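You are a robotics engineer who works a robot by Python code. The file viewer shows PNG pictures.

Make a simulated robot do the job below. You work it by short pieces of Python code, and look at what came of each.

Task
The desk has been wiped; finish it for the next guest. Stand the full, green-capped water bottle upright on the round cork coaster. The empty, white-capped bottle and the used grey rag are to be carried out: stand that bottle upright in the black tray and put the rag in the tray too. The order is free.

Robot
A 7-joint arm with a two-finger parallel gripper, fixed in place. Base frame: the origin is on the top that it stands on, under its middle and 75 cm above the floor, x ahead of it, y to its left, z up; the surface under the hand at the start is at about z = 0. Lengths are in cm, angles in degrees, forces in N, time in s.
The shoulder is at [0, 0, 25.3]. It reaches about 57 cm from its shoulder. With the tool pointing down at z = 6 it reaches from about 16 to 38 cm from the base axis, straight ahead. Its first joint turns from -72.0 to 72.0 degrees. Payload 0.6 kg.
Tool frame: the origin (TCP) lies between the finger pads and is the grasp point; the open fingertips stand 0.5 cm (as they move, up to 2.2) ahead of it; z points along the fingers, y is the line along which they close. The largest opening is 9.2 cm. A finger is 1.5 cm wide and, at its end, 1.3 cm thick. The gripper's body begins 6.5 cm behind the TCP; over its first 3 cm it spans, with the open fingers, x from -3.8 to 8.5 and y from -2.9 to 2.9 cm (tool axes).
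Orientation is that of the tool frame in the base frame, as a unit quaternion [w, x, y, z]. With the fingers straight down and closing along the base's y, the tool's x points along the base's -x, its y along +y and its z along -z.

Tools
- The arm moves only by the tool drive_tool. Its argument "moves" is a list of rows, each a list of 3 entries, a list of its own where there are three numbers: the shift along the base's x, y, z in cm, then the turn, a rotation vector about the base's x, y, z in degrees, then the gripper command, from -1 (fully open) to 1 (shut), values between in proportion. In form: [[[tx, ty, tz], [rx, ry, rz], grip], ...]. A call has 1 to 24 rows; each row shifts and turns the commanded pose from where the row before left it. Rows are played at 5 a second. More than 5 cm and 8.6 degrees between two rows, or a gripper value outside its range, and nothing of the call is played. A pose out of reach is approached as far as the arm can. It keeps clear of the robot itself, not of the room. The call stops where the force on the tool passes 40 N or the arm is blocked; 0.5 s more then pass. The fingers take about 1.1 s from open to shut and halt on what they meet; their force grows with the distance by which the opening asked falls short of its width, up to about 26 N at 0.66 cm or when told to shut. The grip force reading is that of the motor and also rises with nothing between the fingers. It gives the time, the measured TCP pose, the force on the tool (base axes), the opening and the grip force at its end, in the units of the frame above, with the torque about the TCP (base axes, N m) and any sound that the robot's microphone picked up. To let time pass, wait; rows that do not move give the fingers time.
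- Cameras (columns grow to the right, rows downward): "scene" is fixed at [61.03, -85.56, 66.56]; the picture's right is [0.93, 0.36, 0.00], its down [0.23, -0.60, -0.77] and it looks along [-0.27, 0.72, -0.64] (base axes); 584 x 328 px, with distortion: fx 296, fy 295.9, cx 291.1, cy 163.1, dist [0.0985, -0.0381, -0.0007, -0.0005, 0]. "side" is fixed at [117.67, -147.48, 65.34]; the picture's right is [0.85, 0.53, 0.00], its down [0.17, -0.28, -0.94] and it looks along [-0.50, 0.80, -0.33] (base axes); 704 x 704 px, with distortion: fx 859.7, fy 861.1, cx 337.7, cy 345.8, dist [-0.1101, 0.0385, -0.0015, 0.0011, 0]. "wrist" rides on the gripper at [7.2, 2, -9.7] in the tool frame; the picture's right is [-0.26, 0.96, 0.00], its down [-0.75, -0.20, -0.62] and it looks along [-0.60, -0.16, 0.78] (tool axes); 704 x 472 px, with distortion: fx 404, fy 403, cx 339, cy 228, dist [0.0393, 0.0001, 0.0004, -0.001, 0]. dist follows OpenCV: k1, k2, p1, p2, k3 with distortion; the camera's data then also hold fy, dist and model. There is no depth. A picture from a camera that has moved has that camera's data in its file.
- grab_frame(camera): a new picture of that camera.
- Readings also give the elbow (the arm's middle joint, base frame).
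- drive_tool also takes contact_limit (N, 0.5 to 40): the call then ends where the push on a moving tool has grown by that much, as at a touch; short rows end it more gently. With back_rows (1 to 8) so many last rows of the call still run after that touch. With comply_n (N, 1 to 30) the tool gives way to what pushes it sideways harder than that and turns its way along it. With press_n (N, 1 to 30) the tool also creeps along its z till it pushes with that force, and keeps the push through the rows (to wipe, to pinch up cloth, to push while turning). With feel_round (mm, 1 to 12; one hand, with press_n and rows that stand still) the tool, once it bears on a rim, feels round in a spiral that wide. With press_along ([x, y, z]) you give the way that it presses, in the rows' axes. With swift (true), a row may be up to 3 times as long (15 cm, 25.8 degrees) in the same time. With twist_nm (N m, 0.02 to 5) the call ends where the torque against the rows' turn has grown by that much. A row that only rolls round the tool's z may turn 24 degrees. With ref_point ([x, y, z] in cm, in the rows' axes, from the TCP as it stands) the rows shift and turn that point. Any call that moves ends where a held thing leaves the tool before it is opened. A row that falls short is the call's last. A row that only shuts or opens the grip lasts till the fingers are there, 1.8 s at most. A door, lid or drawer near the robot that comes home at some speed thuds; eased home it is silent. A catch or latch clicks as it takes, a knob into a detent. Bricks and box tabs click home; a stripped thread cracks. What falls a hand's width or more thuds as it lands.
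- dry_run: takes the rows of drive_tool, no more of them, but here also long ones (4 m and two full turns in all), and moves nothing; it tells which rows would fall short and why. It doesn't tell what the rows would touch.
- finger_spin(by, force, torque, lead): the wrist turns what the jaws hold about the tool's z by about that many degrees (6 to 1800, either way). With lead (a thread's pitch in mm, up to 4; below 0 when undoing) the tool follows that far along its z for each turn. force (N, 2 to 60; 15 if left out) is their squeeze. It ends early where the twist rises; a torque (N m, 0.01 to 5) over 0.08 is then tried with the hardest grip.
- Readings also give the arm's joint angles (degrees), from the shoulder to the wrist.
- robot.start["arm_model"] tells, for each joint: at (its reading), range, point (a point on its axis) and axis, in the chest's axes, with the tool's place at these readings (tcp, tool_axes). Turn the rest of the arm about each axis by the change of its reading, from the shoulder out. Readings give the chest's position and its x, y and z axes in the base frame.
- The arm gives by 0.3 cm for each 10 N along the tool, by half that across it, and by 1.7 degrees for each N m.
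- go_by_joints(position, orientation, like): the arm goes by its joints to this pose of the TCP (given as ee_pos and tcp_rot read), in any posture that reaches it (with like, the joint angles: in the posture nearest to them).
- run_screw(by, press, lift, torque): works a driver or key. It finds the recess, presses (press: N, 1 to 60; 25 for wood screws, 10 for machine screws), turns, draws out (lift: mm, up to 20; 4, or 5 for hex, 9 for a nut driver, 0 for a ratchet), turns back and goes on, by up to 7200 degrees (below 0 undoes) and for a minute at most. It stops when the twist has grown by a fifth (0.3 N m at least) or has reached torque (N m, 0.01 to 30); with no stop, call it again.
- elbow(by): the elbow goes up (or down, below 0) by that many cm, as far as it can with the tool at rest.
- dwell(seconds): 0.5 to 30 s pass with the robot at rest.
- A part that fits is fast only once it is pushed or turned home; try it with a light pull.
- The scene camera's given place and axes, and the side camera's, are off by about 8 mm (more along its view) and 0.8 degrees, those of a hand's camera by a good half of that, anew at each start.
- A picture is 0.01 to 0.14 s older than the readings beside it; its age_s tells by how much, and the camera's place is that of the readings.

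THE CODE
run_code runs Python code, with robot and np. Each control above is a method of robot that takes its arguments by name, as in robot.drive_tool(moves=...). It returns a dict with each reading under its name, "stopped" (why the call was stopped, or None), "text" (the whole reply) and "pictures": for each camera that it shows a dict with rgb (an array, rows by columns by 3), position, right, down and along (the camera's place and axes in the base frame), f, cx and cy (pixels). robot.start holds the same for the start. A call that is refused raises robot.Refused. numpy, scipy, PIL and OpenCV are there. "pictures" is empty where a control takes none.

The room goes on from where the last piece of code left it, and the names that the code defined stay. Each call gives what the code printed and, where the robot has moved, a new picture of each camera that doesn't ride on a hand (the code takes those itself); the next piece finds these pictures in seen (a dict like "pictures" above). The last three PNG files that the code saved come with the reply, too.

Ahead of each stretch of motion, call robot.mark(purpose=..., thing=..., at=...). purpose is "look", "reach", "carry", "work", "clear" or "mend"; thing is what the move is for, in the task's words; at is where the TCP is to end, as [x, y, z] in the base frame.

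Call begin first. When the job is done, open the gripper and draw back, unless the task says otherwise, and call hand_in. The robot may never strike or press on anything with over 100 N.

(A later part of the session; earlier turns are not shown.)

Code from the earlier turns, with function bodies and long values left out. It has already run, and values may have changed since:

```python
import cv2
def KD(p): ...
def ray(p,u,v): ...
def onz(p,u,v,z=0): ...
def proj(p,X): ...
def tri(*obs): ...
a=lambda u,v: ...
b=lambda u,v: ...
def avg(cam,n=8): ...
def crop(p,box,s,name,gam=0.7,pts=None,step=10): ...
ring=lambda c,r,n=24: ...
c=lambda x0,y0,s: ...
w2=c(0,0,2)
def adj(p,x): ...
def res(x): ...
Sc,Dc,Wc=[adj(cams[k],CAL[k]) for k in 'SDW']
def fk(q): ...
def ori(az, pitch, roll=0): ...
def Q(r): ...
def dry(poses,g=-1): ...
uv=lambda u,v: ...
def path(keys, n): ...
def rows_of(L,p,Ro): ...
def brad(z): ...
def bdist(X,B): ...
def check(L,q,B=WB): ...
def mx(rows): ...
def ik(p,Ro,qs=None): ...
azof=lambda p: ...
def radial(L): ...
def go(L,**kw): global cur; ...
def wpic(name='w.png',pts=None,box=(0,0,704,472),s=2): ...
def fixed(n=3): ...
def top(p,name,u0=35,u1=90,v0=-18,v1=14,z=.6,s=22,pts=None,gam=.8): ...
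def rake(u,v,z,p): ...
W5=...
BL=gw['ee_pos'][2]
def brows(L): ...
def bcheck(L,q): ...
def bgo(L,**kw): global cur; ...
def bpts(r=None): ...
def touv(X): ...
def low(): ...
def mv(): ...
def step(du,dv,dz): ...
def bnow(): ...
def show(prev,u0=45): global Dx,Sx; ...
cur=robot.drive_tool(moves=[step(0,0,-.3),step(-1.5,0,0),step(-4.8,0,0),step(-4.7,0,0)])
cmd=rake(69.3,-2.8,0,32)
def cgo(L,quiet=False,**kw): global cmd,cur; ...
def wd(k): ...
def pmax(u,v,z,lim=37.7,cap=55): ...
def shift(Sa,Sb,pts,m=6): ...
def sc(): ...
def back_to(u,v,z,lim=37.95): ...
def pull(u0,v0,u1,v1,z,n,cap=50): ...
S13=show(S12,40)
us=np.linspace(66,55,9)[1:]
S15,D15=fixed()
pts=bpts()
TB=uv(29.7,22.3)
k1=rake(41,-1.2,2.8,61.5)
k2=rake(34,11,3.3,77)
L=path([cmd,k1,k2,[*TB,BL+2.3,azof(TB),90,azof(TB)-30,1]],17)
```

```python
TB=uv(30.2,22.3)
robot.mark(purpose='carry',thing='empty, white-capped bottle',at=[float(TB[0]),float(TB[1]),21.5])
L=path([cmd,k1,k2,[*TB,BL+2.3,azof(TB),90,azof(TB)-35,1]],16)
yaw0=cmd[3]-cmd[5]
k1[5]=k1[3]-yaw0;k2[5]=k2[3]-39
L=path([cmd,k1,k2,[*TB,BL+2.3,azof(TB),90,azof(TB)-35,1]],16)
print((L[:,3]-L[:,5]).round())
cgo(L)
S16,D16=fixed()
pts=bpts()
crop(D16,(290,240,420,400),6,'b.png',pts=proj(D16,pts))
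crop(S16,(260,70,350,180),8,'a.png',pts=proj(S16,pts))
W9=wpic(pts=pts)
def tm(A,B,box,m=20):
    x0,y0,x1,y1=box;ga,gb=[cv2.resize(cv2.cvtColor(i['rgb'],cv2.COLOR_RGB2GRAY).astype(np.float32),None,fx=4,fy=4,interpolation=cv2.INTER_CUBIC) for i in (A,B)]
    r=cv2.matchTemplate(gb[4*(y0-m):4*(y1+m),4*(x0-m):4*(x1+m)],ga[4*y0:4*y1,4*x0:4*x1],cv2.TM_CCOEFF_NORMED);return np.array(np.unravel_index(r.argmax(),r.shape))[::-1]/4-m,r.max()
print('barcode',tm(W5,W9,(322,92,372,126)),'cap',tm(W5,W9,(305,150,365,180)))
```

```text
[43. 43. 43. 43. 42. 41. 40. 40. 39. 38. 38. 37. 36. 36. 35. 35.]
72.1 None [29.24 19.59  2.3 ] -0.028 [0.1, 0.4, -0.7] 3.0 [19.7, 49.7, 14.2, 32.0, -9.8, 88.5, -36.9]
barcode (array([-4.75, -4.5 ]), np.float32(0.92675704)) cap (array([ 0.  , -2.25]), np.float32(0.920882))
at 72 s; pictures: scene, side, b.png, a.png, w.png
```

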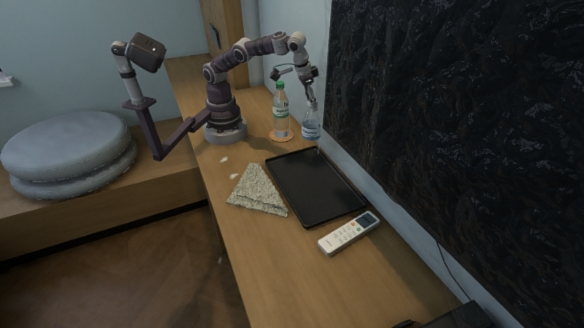

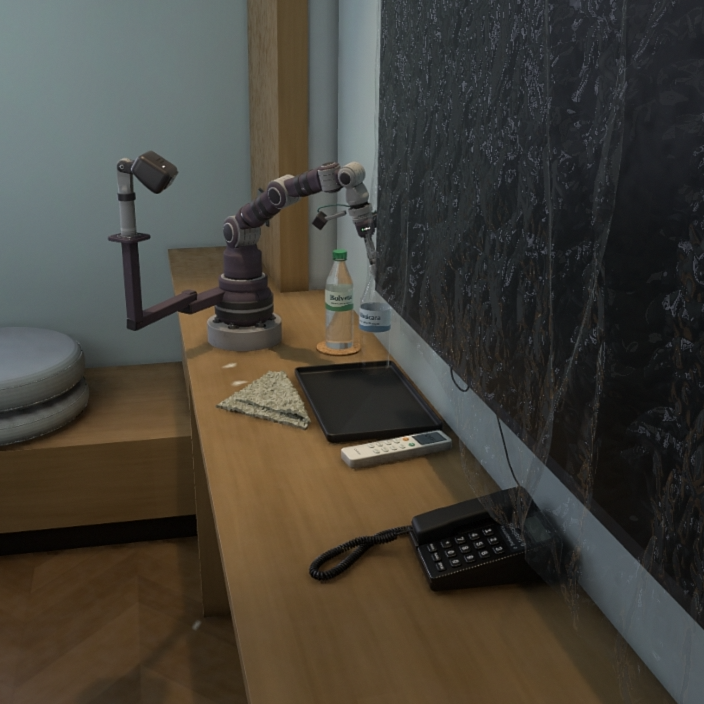

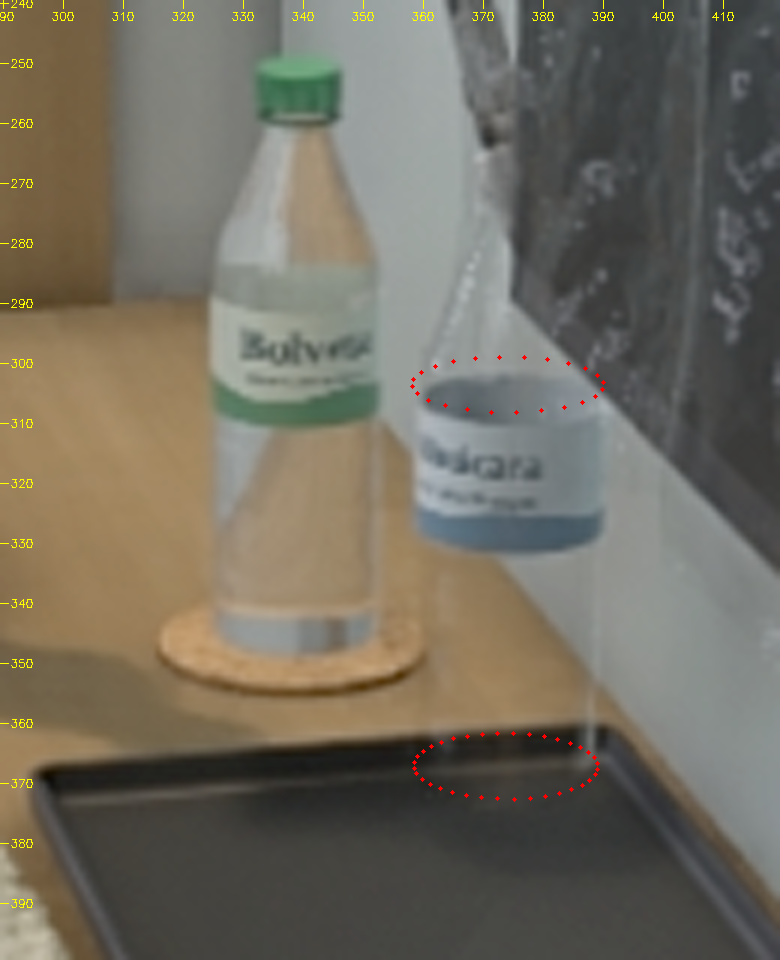

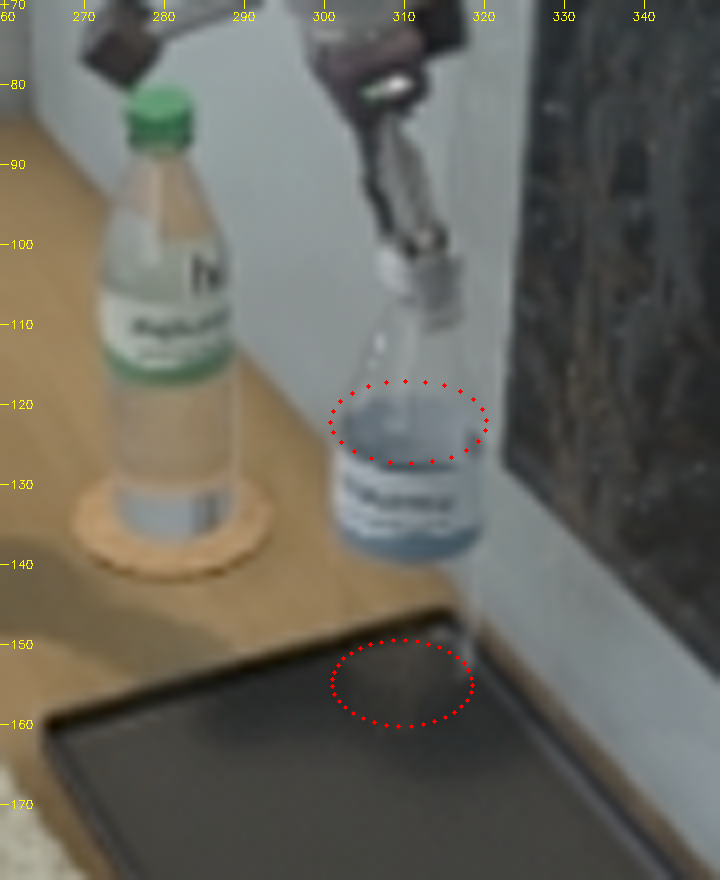

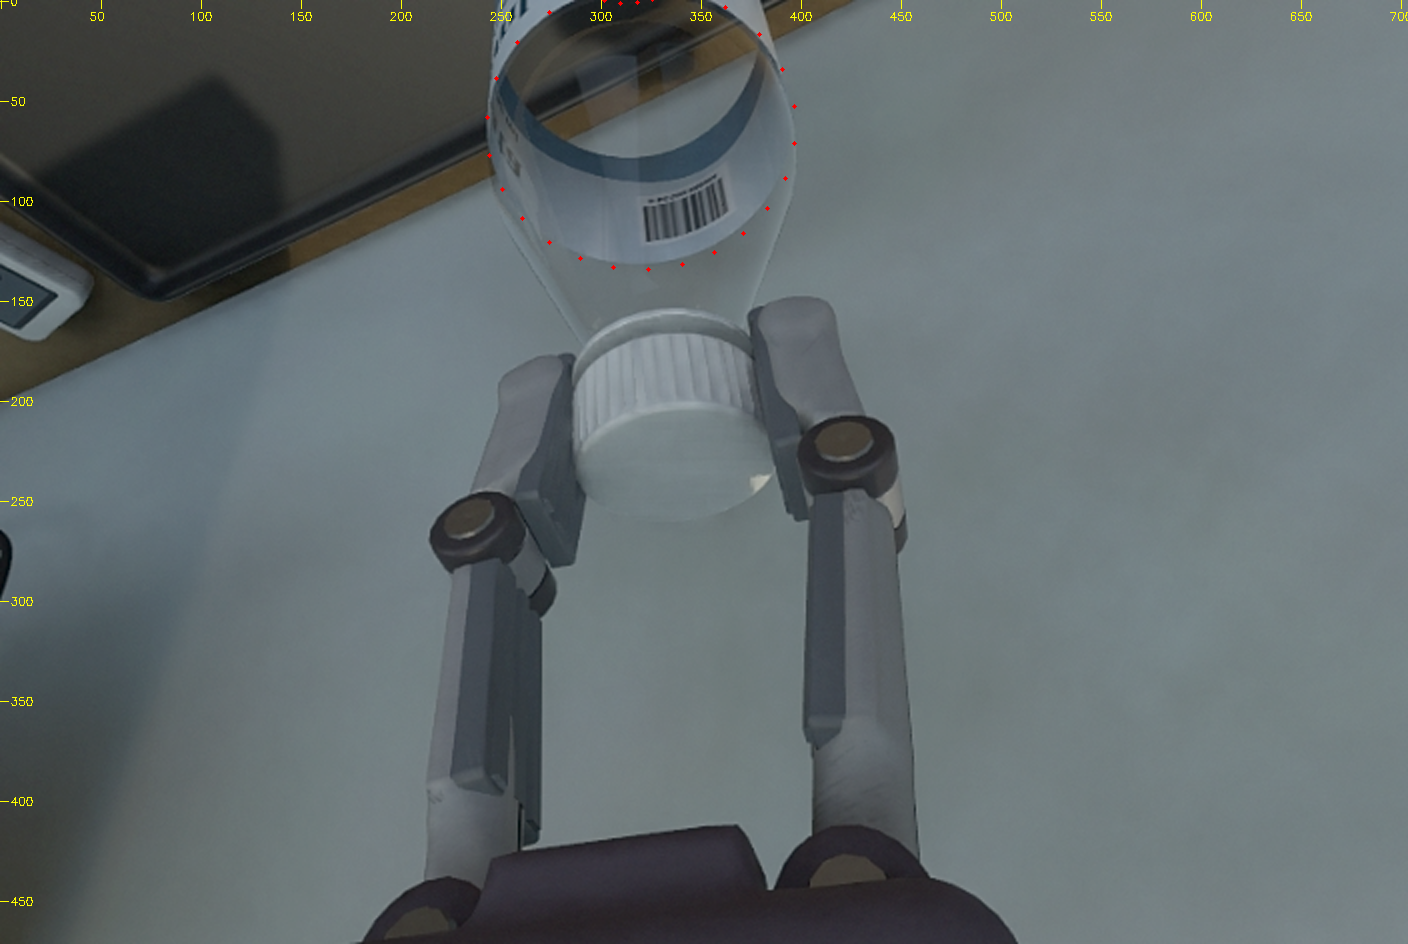

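```python
rows=[[[0,0,-.45],[.38,.27,0],1]]*3+[[[0,0,-.13],[0,0,0],1]]*7
cur=robot.drive_tool(moves=rows,contact_limit=2.5);print(cur['text'])
S17,D17=fixed()
crop(D17,(290,240,420,400),6,'b.png',pts=proj(D17,np.vstack([ring(np.r_[TB,.4],3.1),ring(np.r_[TB,13.7],3.15)])))
top(S17,'a.png',18,62,-16,32)
W10=wpic(box=(200,0,500,300));print('barcode',tm(W5,W10,(322,92,372,126)))
```

```text
t: 74.3
ee_pos: [37.15, -5.58, 21.66]
tcp_rot: [0.121, -0.298, 0.945, 0.049]
wrist_force: [-0.3, -0.4, 0.0]
moment: [0.0, -0.04, -0.01]
gripper_width: 3.0
grip_force: 25.9
joint angles: [20.7, 49.7, 14.2, 37.4, -10.9, 84.2, -36.5]
elbow: [15.11, -5.04, 35.75]
joints allow a turn about the tool's z of: [250.0, -160.0]
chest position: [0.07, -0.02, 25.17]
chest axes: [[1.0, 0.0, 0.0], [0.0, 1.0, 0.0], [0.0, 0.0, 1.0]]
stopped in row 9: the force on the tool changed by as much as was asked; the commanded pose now lies on the row's line, as far along as the tool got
barcode (array([-4.5 , -4.25]), np.float32(0.92819846))
at 74 s; pictures: scene, side, b.png, a.png, w.png
```

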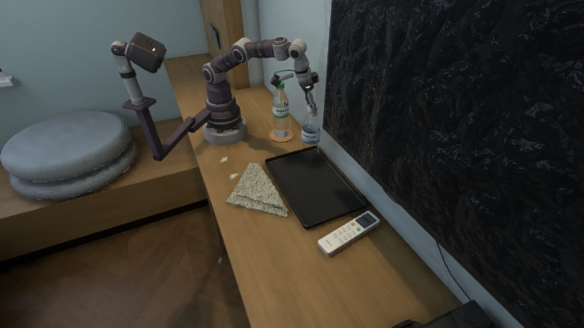

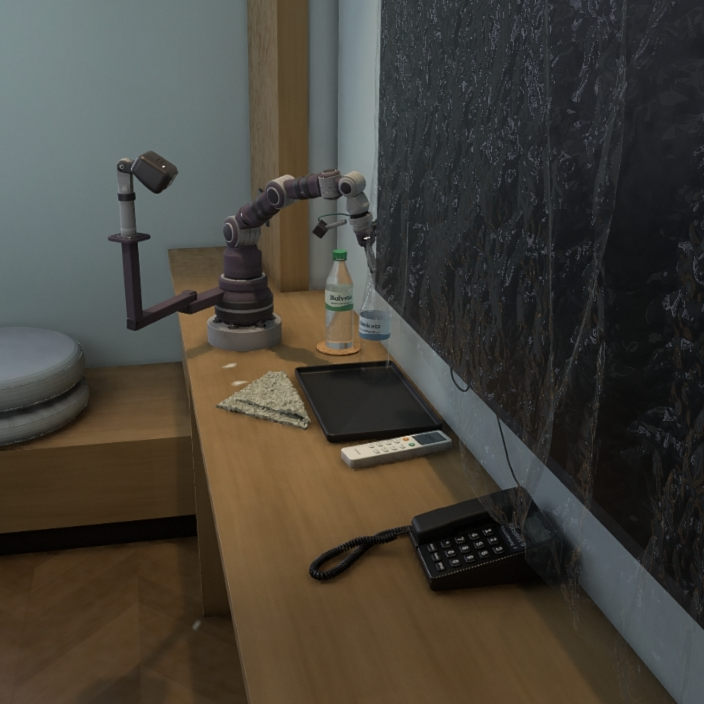

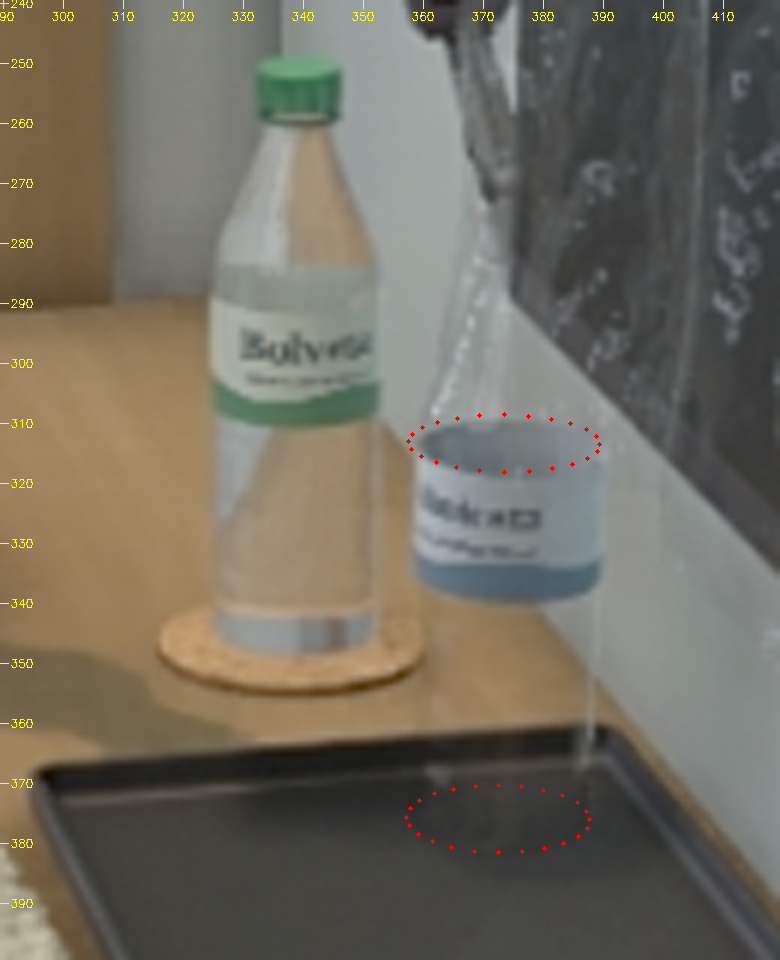

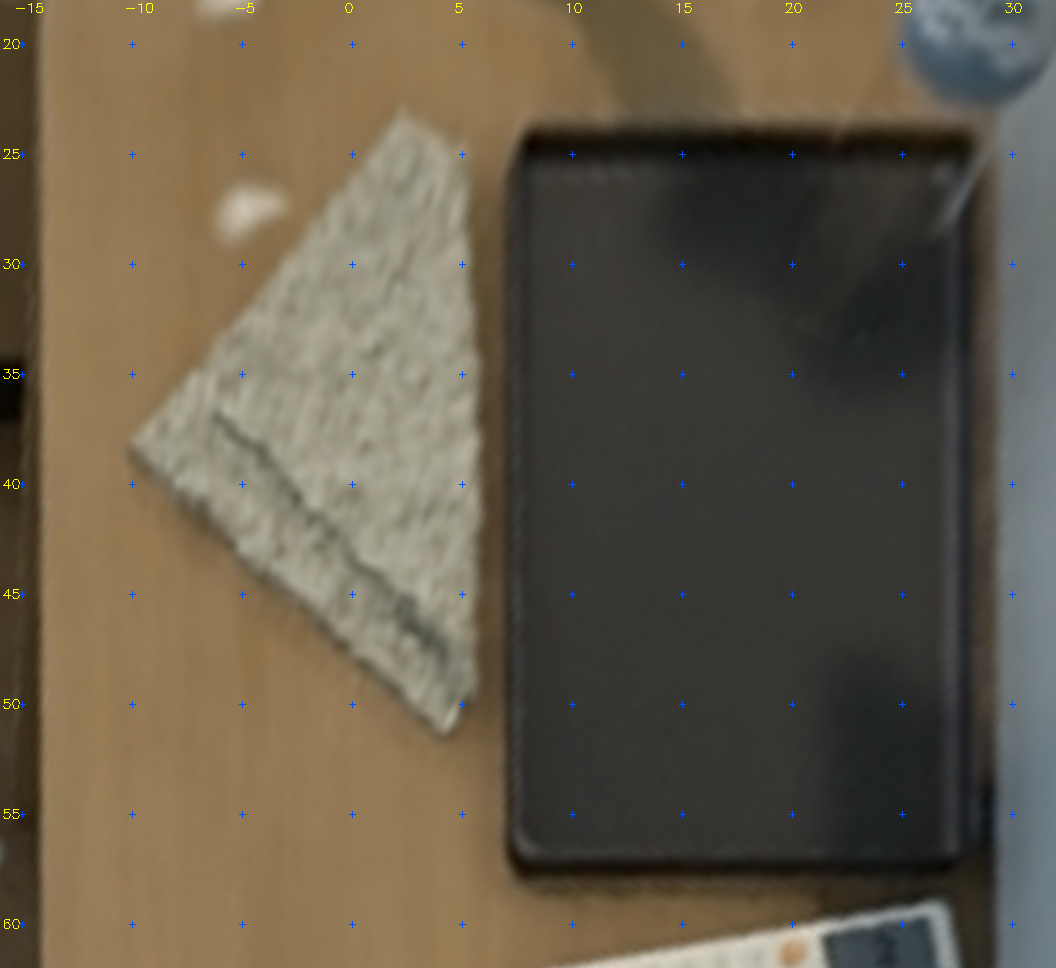

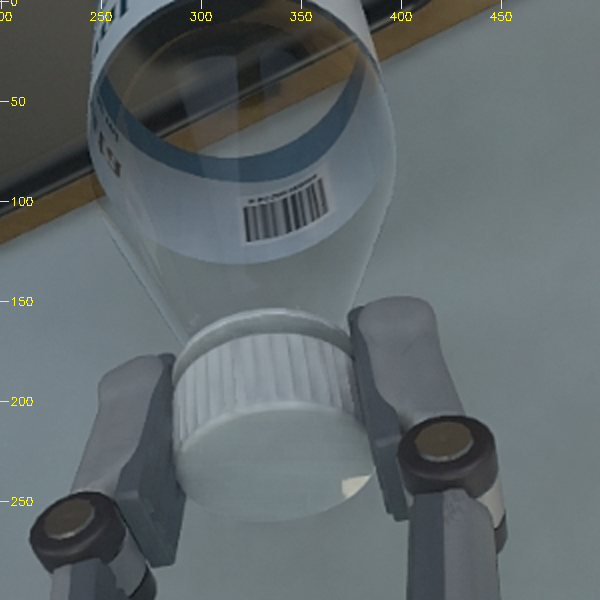

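```python
p0=np.array(cur['ee_pos']);RP=uv(36.8,1.6)
h=np.array([np.cos(np.radians(35)),np.sin(np.radians(35))])
L5=path([[*p0,35,75,0,-.5],[*(p0[:2]-5*h),23,36,77,0,-.55],[*uv(32.5,8.5),17.5,41,84,0,-.6],[*RP,4.5,45,90,0,-.63]],16)
check(L5,np.array(cur['joint angles']),TB)
t=robot.dry_run(moves=rows_of(L5,p0,Q(cur)))['text'];print(t)
if t.startswith('every'):
    robot.mark(purpose='clear',thing='empty, white-capped bottle',at=[float(v) for v in p0])
    cur=robot.drive_tool(moves=[[[0,0,0],[0,0,0],-.5]]);print(cur['text'])
    if cur['gripper_width']>6:
        robot.mark(purpose='reach',thing='used grey rag',at=[float(RP[0]),float(RP[1]),2.0])
        go(L5)
    W11=wpic()
    S18,D18=fixed();crop(D18,(200,240,450,470),4,'b.png')
```

```text
[36.7 -5.8 21.9 35.1 75.2  0. ] [ 21.  46.  13.  44. -12.  81. -36.] 0.0 cam 11.5 fing 1.3 wr 15.3 elb 22.3 tv 14.2
[35.5 -6.5 22.4 35.3 75.6  0. ] [ 24.  42.  13.  50. -14.  80. -36.] 0.0 cam 12.9 fing 1.5 wr 16.2 elb 23.8 tv 14.4
[33.9 -7.7 22.9 35.7 76.4  0. ] [ 28.  37.  13.  56. -16.  79. -37.] 0.01 cam 14.7 fing 2.6 wr 17.2 elb 25.5 tv 14.6
[32.5 -9.2 22.9 36.3 77.5  0. ] [ 31.  35.  13.  59. -18.  79. -39.] 0.0 cam 16.2 fing 4.2 wr 17.8 elb 26.4 tv 14.7
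[ 31.4 -11.   22.2  37.3  79.    0. ] [ 33.  35.  10.  61. -20.  79. -42.] 0.0 cam 17.3 fing 5.6 wr 17.9 elb 26.7 tv 14.7
[ 30.5 -12.9  21.   38.5  80.6   0. ] [ 35.  36.   7.  62. -22.  78. -46.] 0.0 cam 18.3 fing 7.1 wr 17.7 elb 26.6 tv 14.8
[ 29.7 -14.8  19.5  39.7  82.2   0. ] [ 36.  38.   3.  62. -24.  76. -50.] 0.0 cam 19.2 fing 8.2 wr 17.4 elb 26.1 tv 15.0
[ 29.1 -16.6  17.9  40.8  83.7   0. ] [ 36.  41.  -0.  62. -25.  74. -53.] 0.0 cam 20.1 fing 9.3 wr 17.0 elb 25.4 tv 15.3
[ 28.7 -18.1  16.3  41.6  84.9   0. ] [ 37.  44.  -3.  61. -25.  73. -56.] 0.01 cam 20.9 fing 10.2 wr 16.8 elb 24.7 tv 15.7
[ 28.2 -19.5  14.6  42.3  86.    0. ] [ 37.  48.  -6.  60. -26.  71. -59.] 0.01 cam 21.7 fing 11.4 wr 16.6 elb 24.0 tv 16.2
[ 27.9 -20.8  12.7  43.1  87.    0. ] [ 38.  52.  -8.  58. -26.  68. -61.] 0.01 cam 22.6 fing 12.7 wr 16.4 elb 23.1 tv 16.8
[ 27.5 -22.1  10.6  43.7  88.    0. ] [ 39.  57. -10.  55. -26.  66. -64.] 0.0 cam 23.1 fing 13.9 wr 16.4 elb 22.2 tv 17.4
[ 27.3 -23.3   8.4  44.3  88.8   0. ] [ 40.  62. -11.  51. -25.  65. -66.] 0.01 cam 23.5 fing 14.9 wr 16.4 elb 21.3 tv 17.9
[ 27.2 -24.2   6.4  44.7  89.5   0. ] [ 41.  68. -11.  47. -25.  64. -67.] 0.01 cam 23.8 fing 15.7 wr 16.6 elb 20.5 tv 18.3
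[ 27.2 -24.7   5.   44.9  89.9   0. ] [ 42.  72. -10.  42. -24.  64. -68.] 0.01 cam 24.1 fing 16.2 wr 16.8 elb 20.1 tv 18.6
[ 27.2 -24.9   4.5  45.   90.    0. ] [ 42.  73. -10.  41. -23.  64. -69.] 0.0 cam 24.1 fing 16.4 wr 16.9 elb 20.0 tv 18.6
every row is in reach
t: 75.2
ee_pos: [37.15, -5.58, 21.66]
tcp_rot: [0.121, -0.298, 0.945, 0.049]
wrist_force: [0.2, -0.4, -0.1]
mean force: [-0.14, 0.12, -0.03]
moment: [-0.02, 0.02, 0.0]
gripper_width: 6.93
grip_force: 0.1
joint angles: [20.7, 49.7, 14.2, 37.5, -10.9, 84.2, -36.5]
elbow: [15.11, -5.04, 35.75]
joints allow a turn about the tool's z of: [250.0, -160.0]
chest position: [0.07, -0.02, 25.17]
chest axes: [[1.0, 0.0, 0.0], [0.0, 1.0, 0.0], [0.0, 0.0, 1.0]]
t: 79.1
ee_pos: [27.19, -24.85, 4.59]
tcp_rot: [0.0, -0.382, 0.924, 0.002]
wrist_force: [-0.2, 0.1, 0.6]
moment: [0.0, 0.0, 0.03]
gripper_width: 7.52
grip_force: 0.0
joint angles: [42.0, 73.6, -10.1, 39.8, -23.6, 65.2, -68.2]
elbow: [13.9, -13.22, 28.37]
joints allow a turn about the tool's z of: [300.0, -120.0]
chest position: [0.07, -0.02, 25.17]
chest axes: [[1.0, 0.0, 0.0], [0.0, 1.0, 0.0], [0.0, 0.0, 1.0]]
at 79 s; pictures: scene, side, w.png, b.png
```

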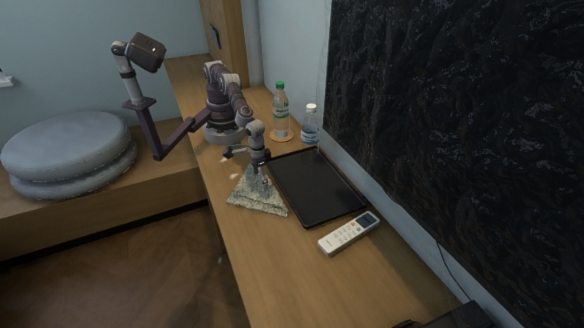

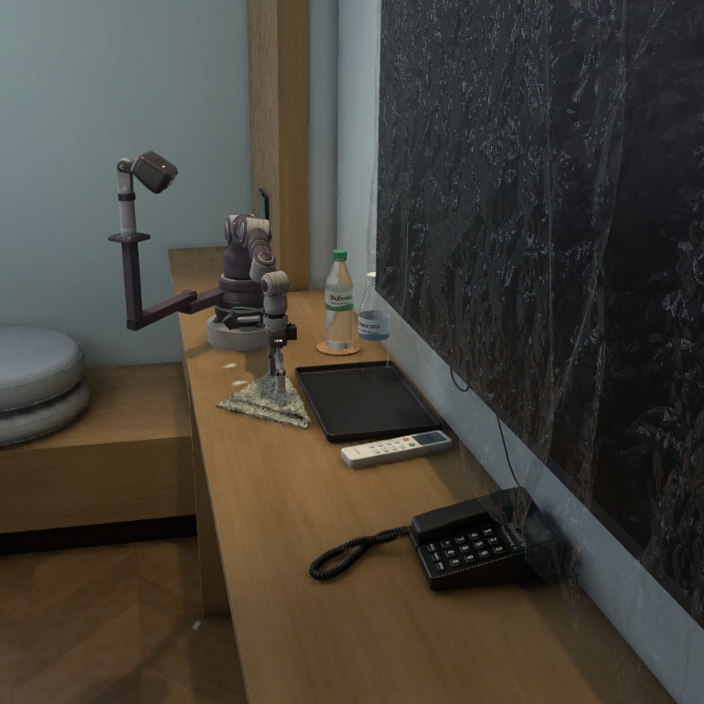

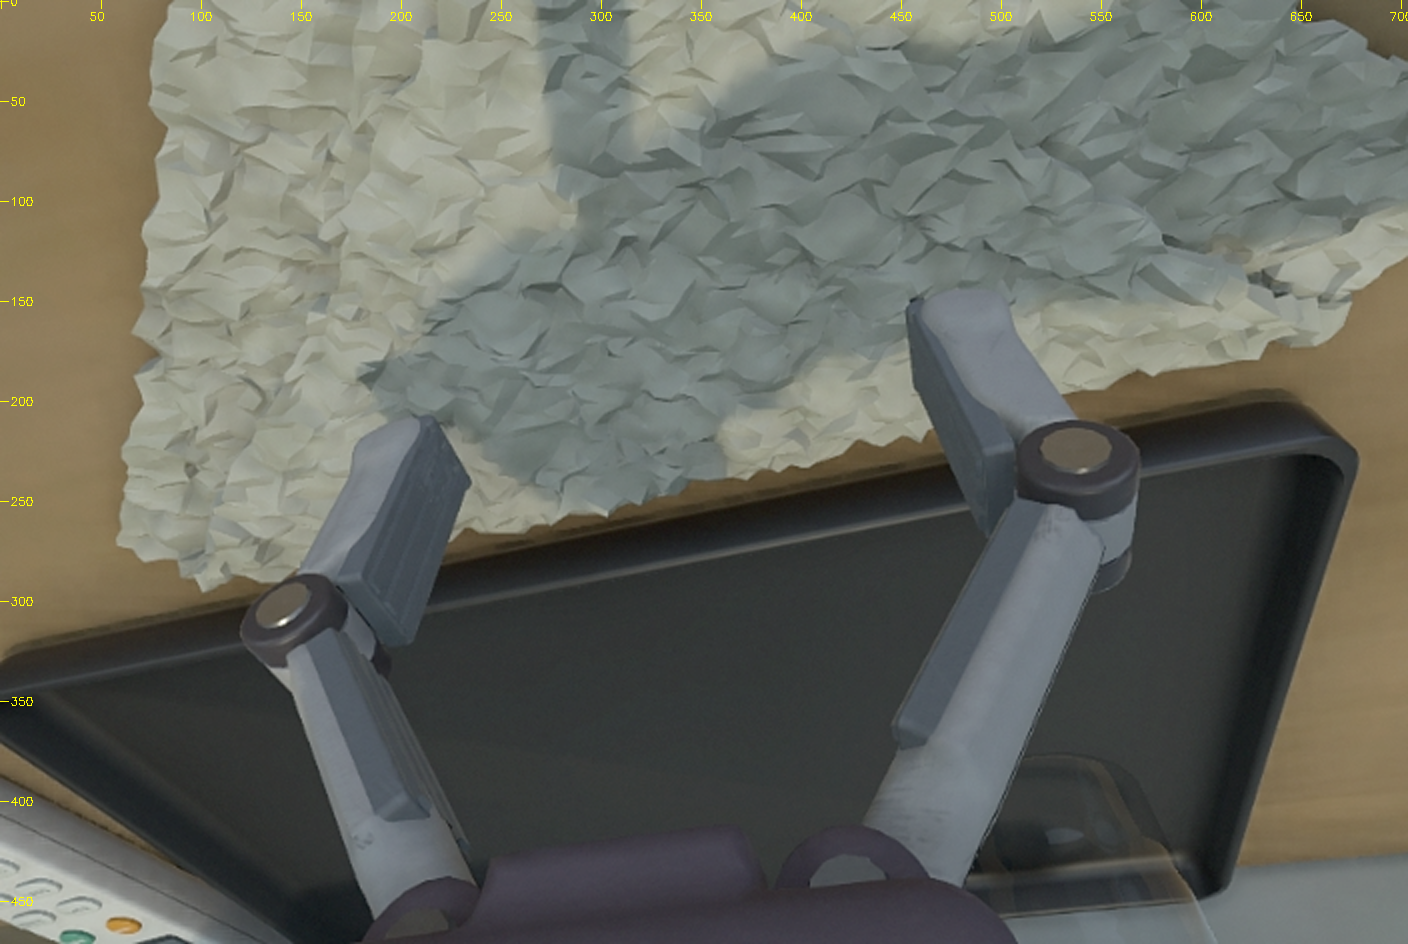

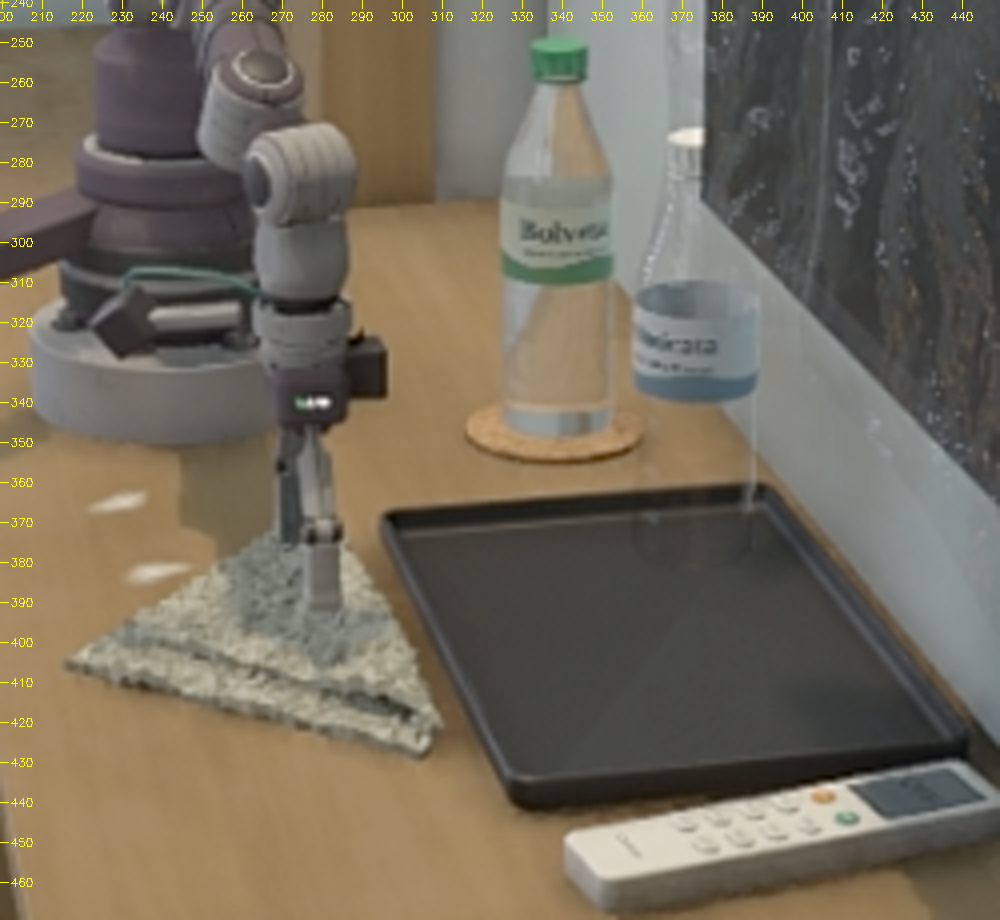

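```python
robot.mark(purpose='reach',thing='used grey rag',at=[float(RP[0]),float(RP[1]),2.3])
cur=robot.drive_tool(moves=[[[0,0,dz],[0,0,0],-.63] for dz in (-1.2,-1.0,-.55)]);print(cur['text'])
gs=[(-.63,0),(-.63,0),(-.63,0),(-.45,.2),(-.25,.18),(-.05,.14),(.15,.1),(.35,.06),(.6,.03),(1,0),(1,0)]
cur=robot.drive_tool(moves=[[[0,0,dz],[0,0,0],g] for g,dz in gs],press_n=6);print(cur['text'])
W12=wpic()
S19,D19=fixed();crop(D19,(200,300,400,470),5,'b.png')
```

```text
t: 80.0
ee_pos: [27.27, -24.94, 1.94]
tcp_rot: [0.0, -0.382, 0.924, 0.001]
wrist_force: [-0.2, 0.4, 2.4]
moment: [0.03, 0.0, -0.02]
gripper_width: 7.52
grip_force: 0.4
joint angles: [42.0, 79.5, -10.0, 36.3, -22.0, 62.8, -69.0]
elbow: [13.79, -13.14, 26.99]
joints allow a turn about the tool's z of: [290.0, -120.0]
chest position: [0.07, -0.02, 25.17]
chest axes: [[1.0, 0.0, 0.0], [0.0, 1.0, 0.0], [0.0, 0.0, 1.0]]
t: 84.6
ee_pos: [27.26, -24.85, 2.82]
tcp_rot: [-0.001, -0.382, 0.924, 0.001]
wrist_force: [-0.4, -0.6, 5.3]
mean force: [0.12, 0.1, 6.03]
moment: [0.03, 0.0, -0.02]
gripper_width: 0.84
grip_force: 24.9
joint angles: [42.0, 77.7, -10.2, 37.4, -22.7, 63.4, -68.7]
elbow: [13.98, -13.08, 27.14]
joints allow a turn about the tool's z of: [290.0, -120.0]
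chest position: [0.07, -0.02, 25.17]
chest axes: [[1.0, 0.0, 0.0], [0.0, 1.0, 0.0], [0.0, 0.0, 1.0]]
at 85 s; pictures: scene, side, w.png, b.png
```

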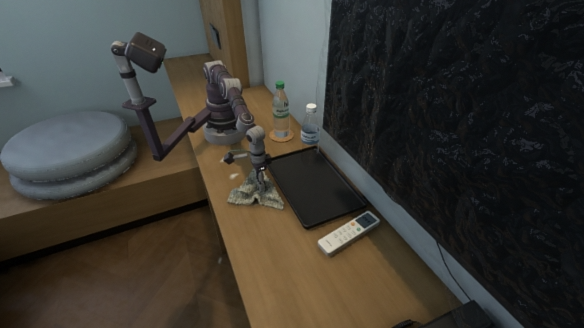

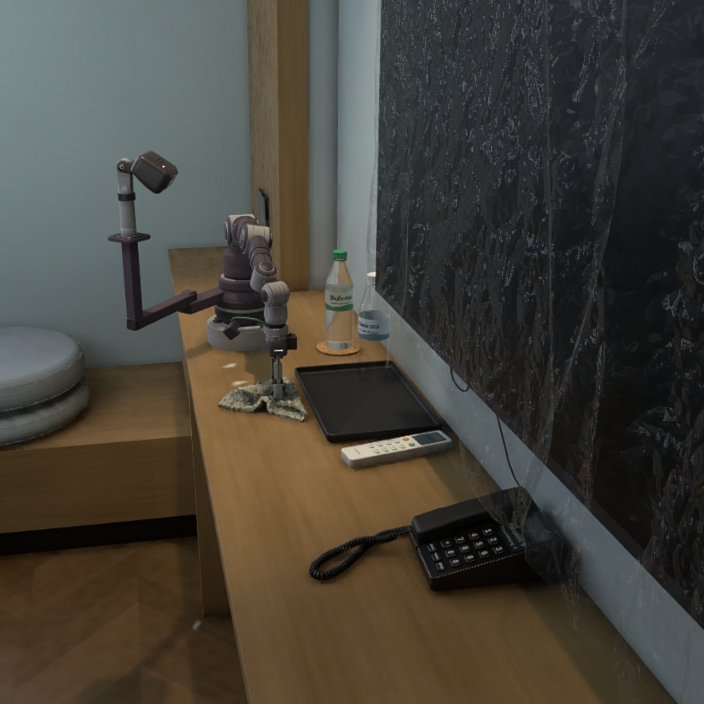

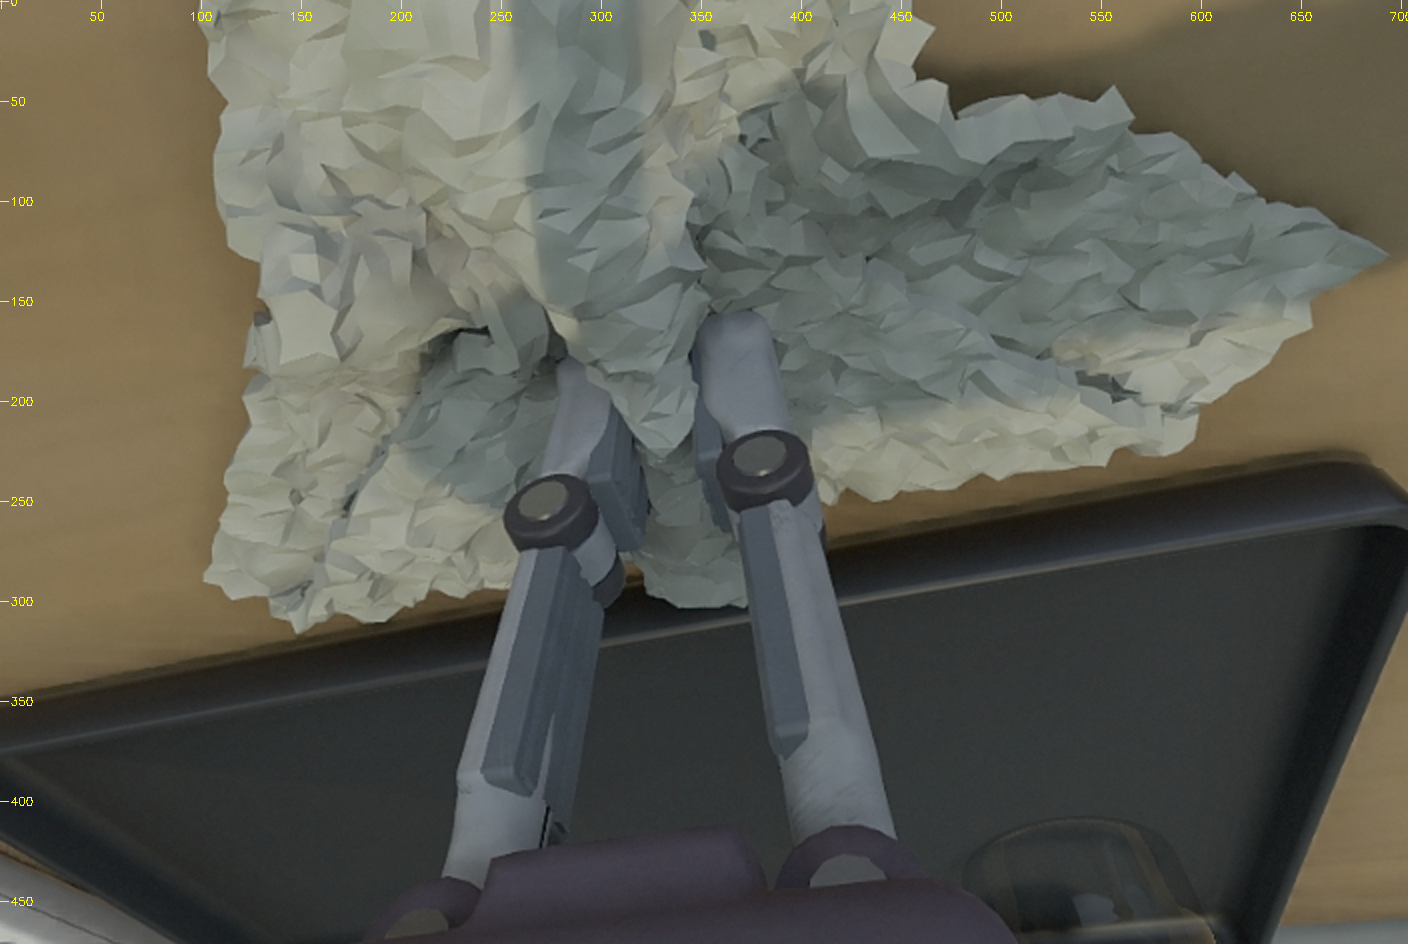

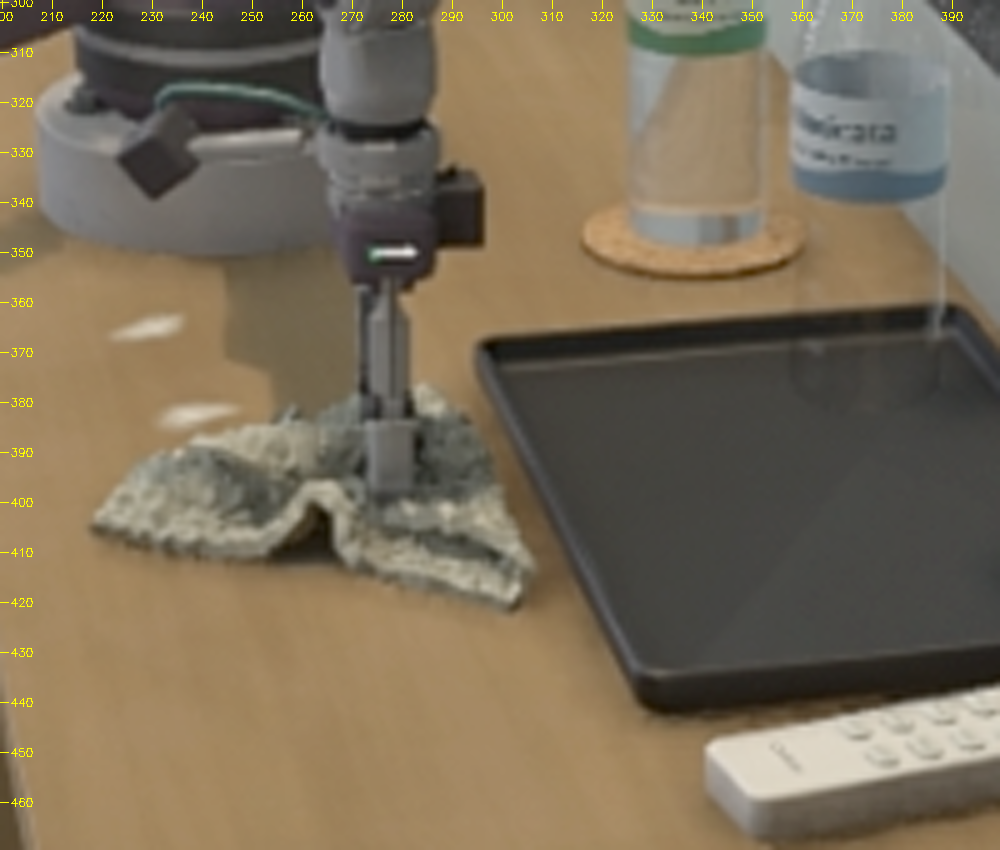

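```python
RT=uv(43.5,17)
robot.mark(purpose='carry',thing='used grey rag',at=[float(RT[0]),float(RT[1]),4.0])
p0=np.array(cur['ee_pos']);a0=azof(p0);p1=uv(38.3,2.5)
go(radial(path([[*p0,a0,90,a0-45,1],[*uv(37,1.6),8,a0,86,a0-45,1],[*p1,15,azof(p1),76,-88,1]],9)))
S20,D20=fixed();crop(D20,(200,270,400,470),5,'b.png');crop(S20,(210,110,380,250),6,'a.png');W13=wpic()
```

```text
t: 86.9
ee_pos: [28.78, -25.17, 14.67]
tcp_rot: [0.052, -0.393, 0.911, -0.109]
wrist_force: [0.1, 0.0, -0.2]
moment: [0.08, 0.1, -0.04]
gripper_width: 0.84
grip_force: 25.0
joint angles: [35.2, 48.2, -19.4, 60.7, -28.1, 55.2, -67.5]
elbow: [12.3, -9.45, 36.27]
joints allow a turn about the tool's z of: [330.0, -150.0]
chest position: [0.07, -0.02, 25.17]
chest axes: [[1.0, 0.0, 0.0], [0.0, 1.0, 0.0], [0.0, 0.0, 1.0]]
at 88 s; pictures: scene, side, b.png, a.png, w.png
```

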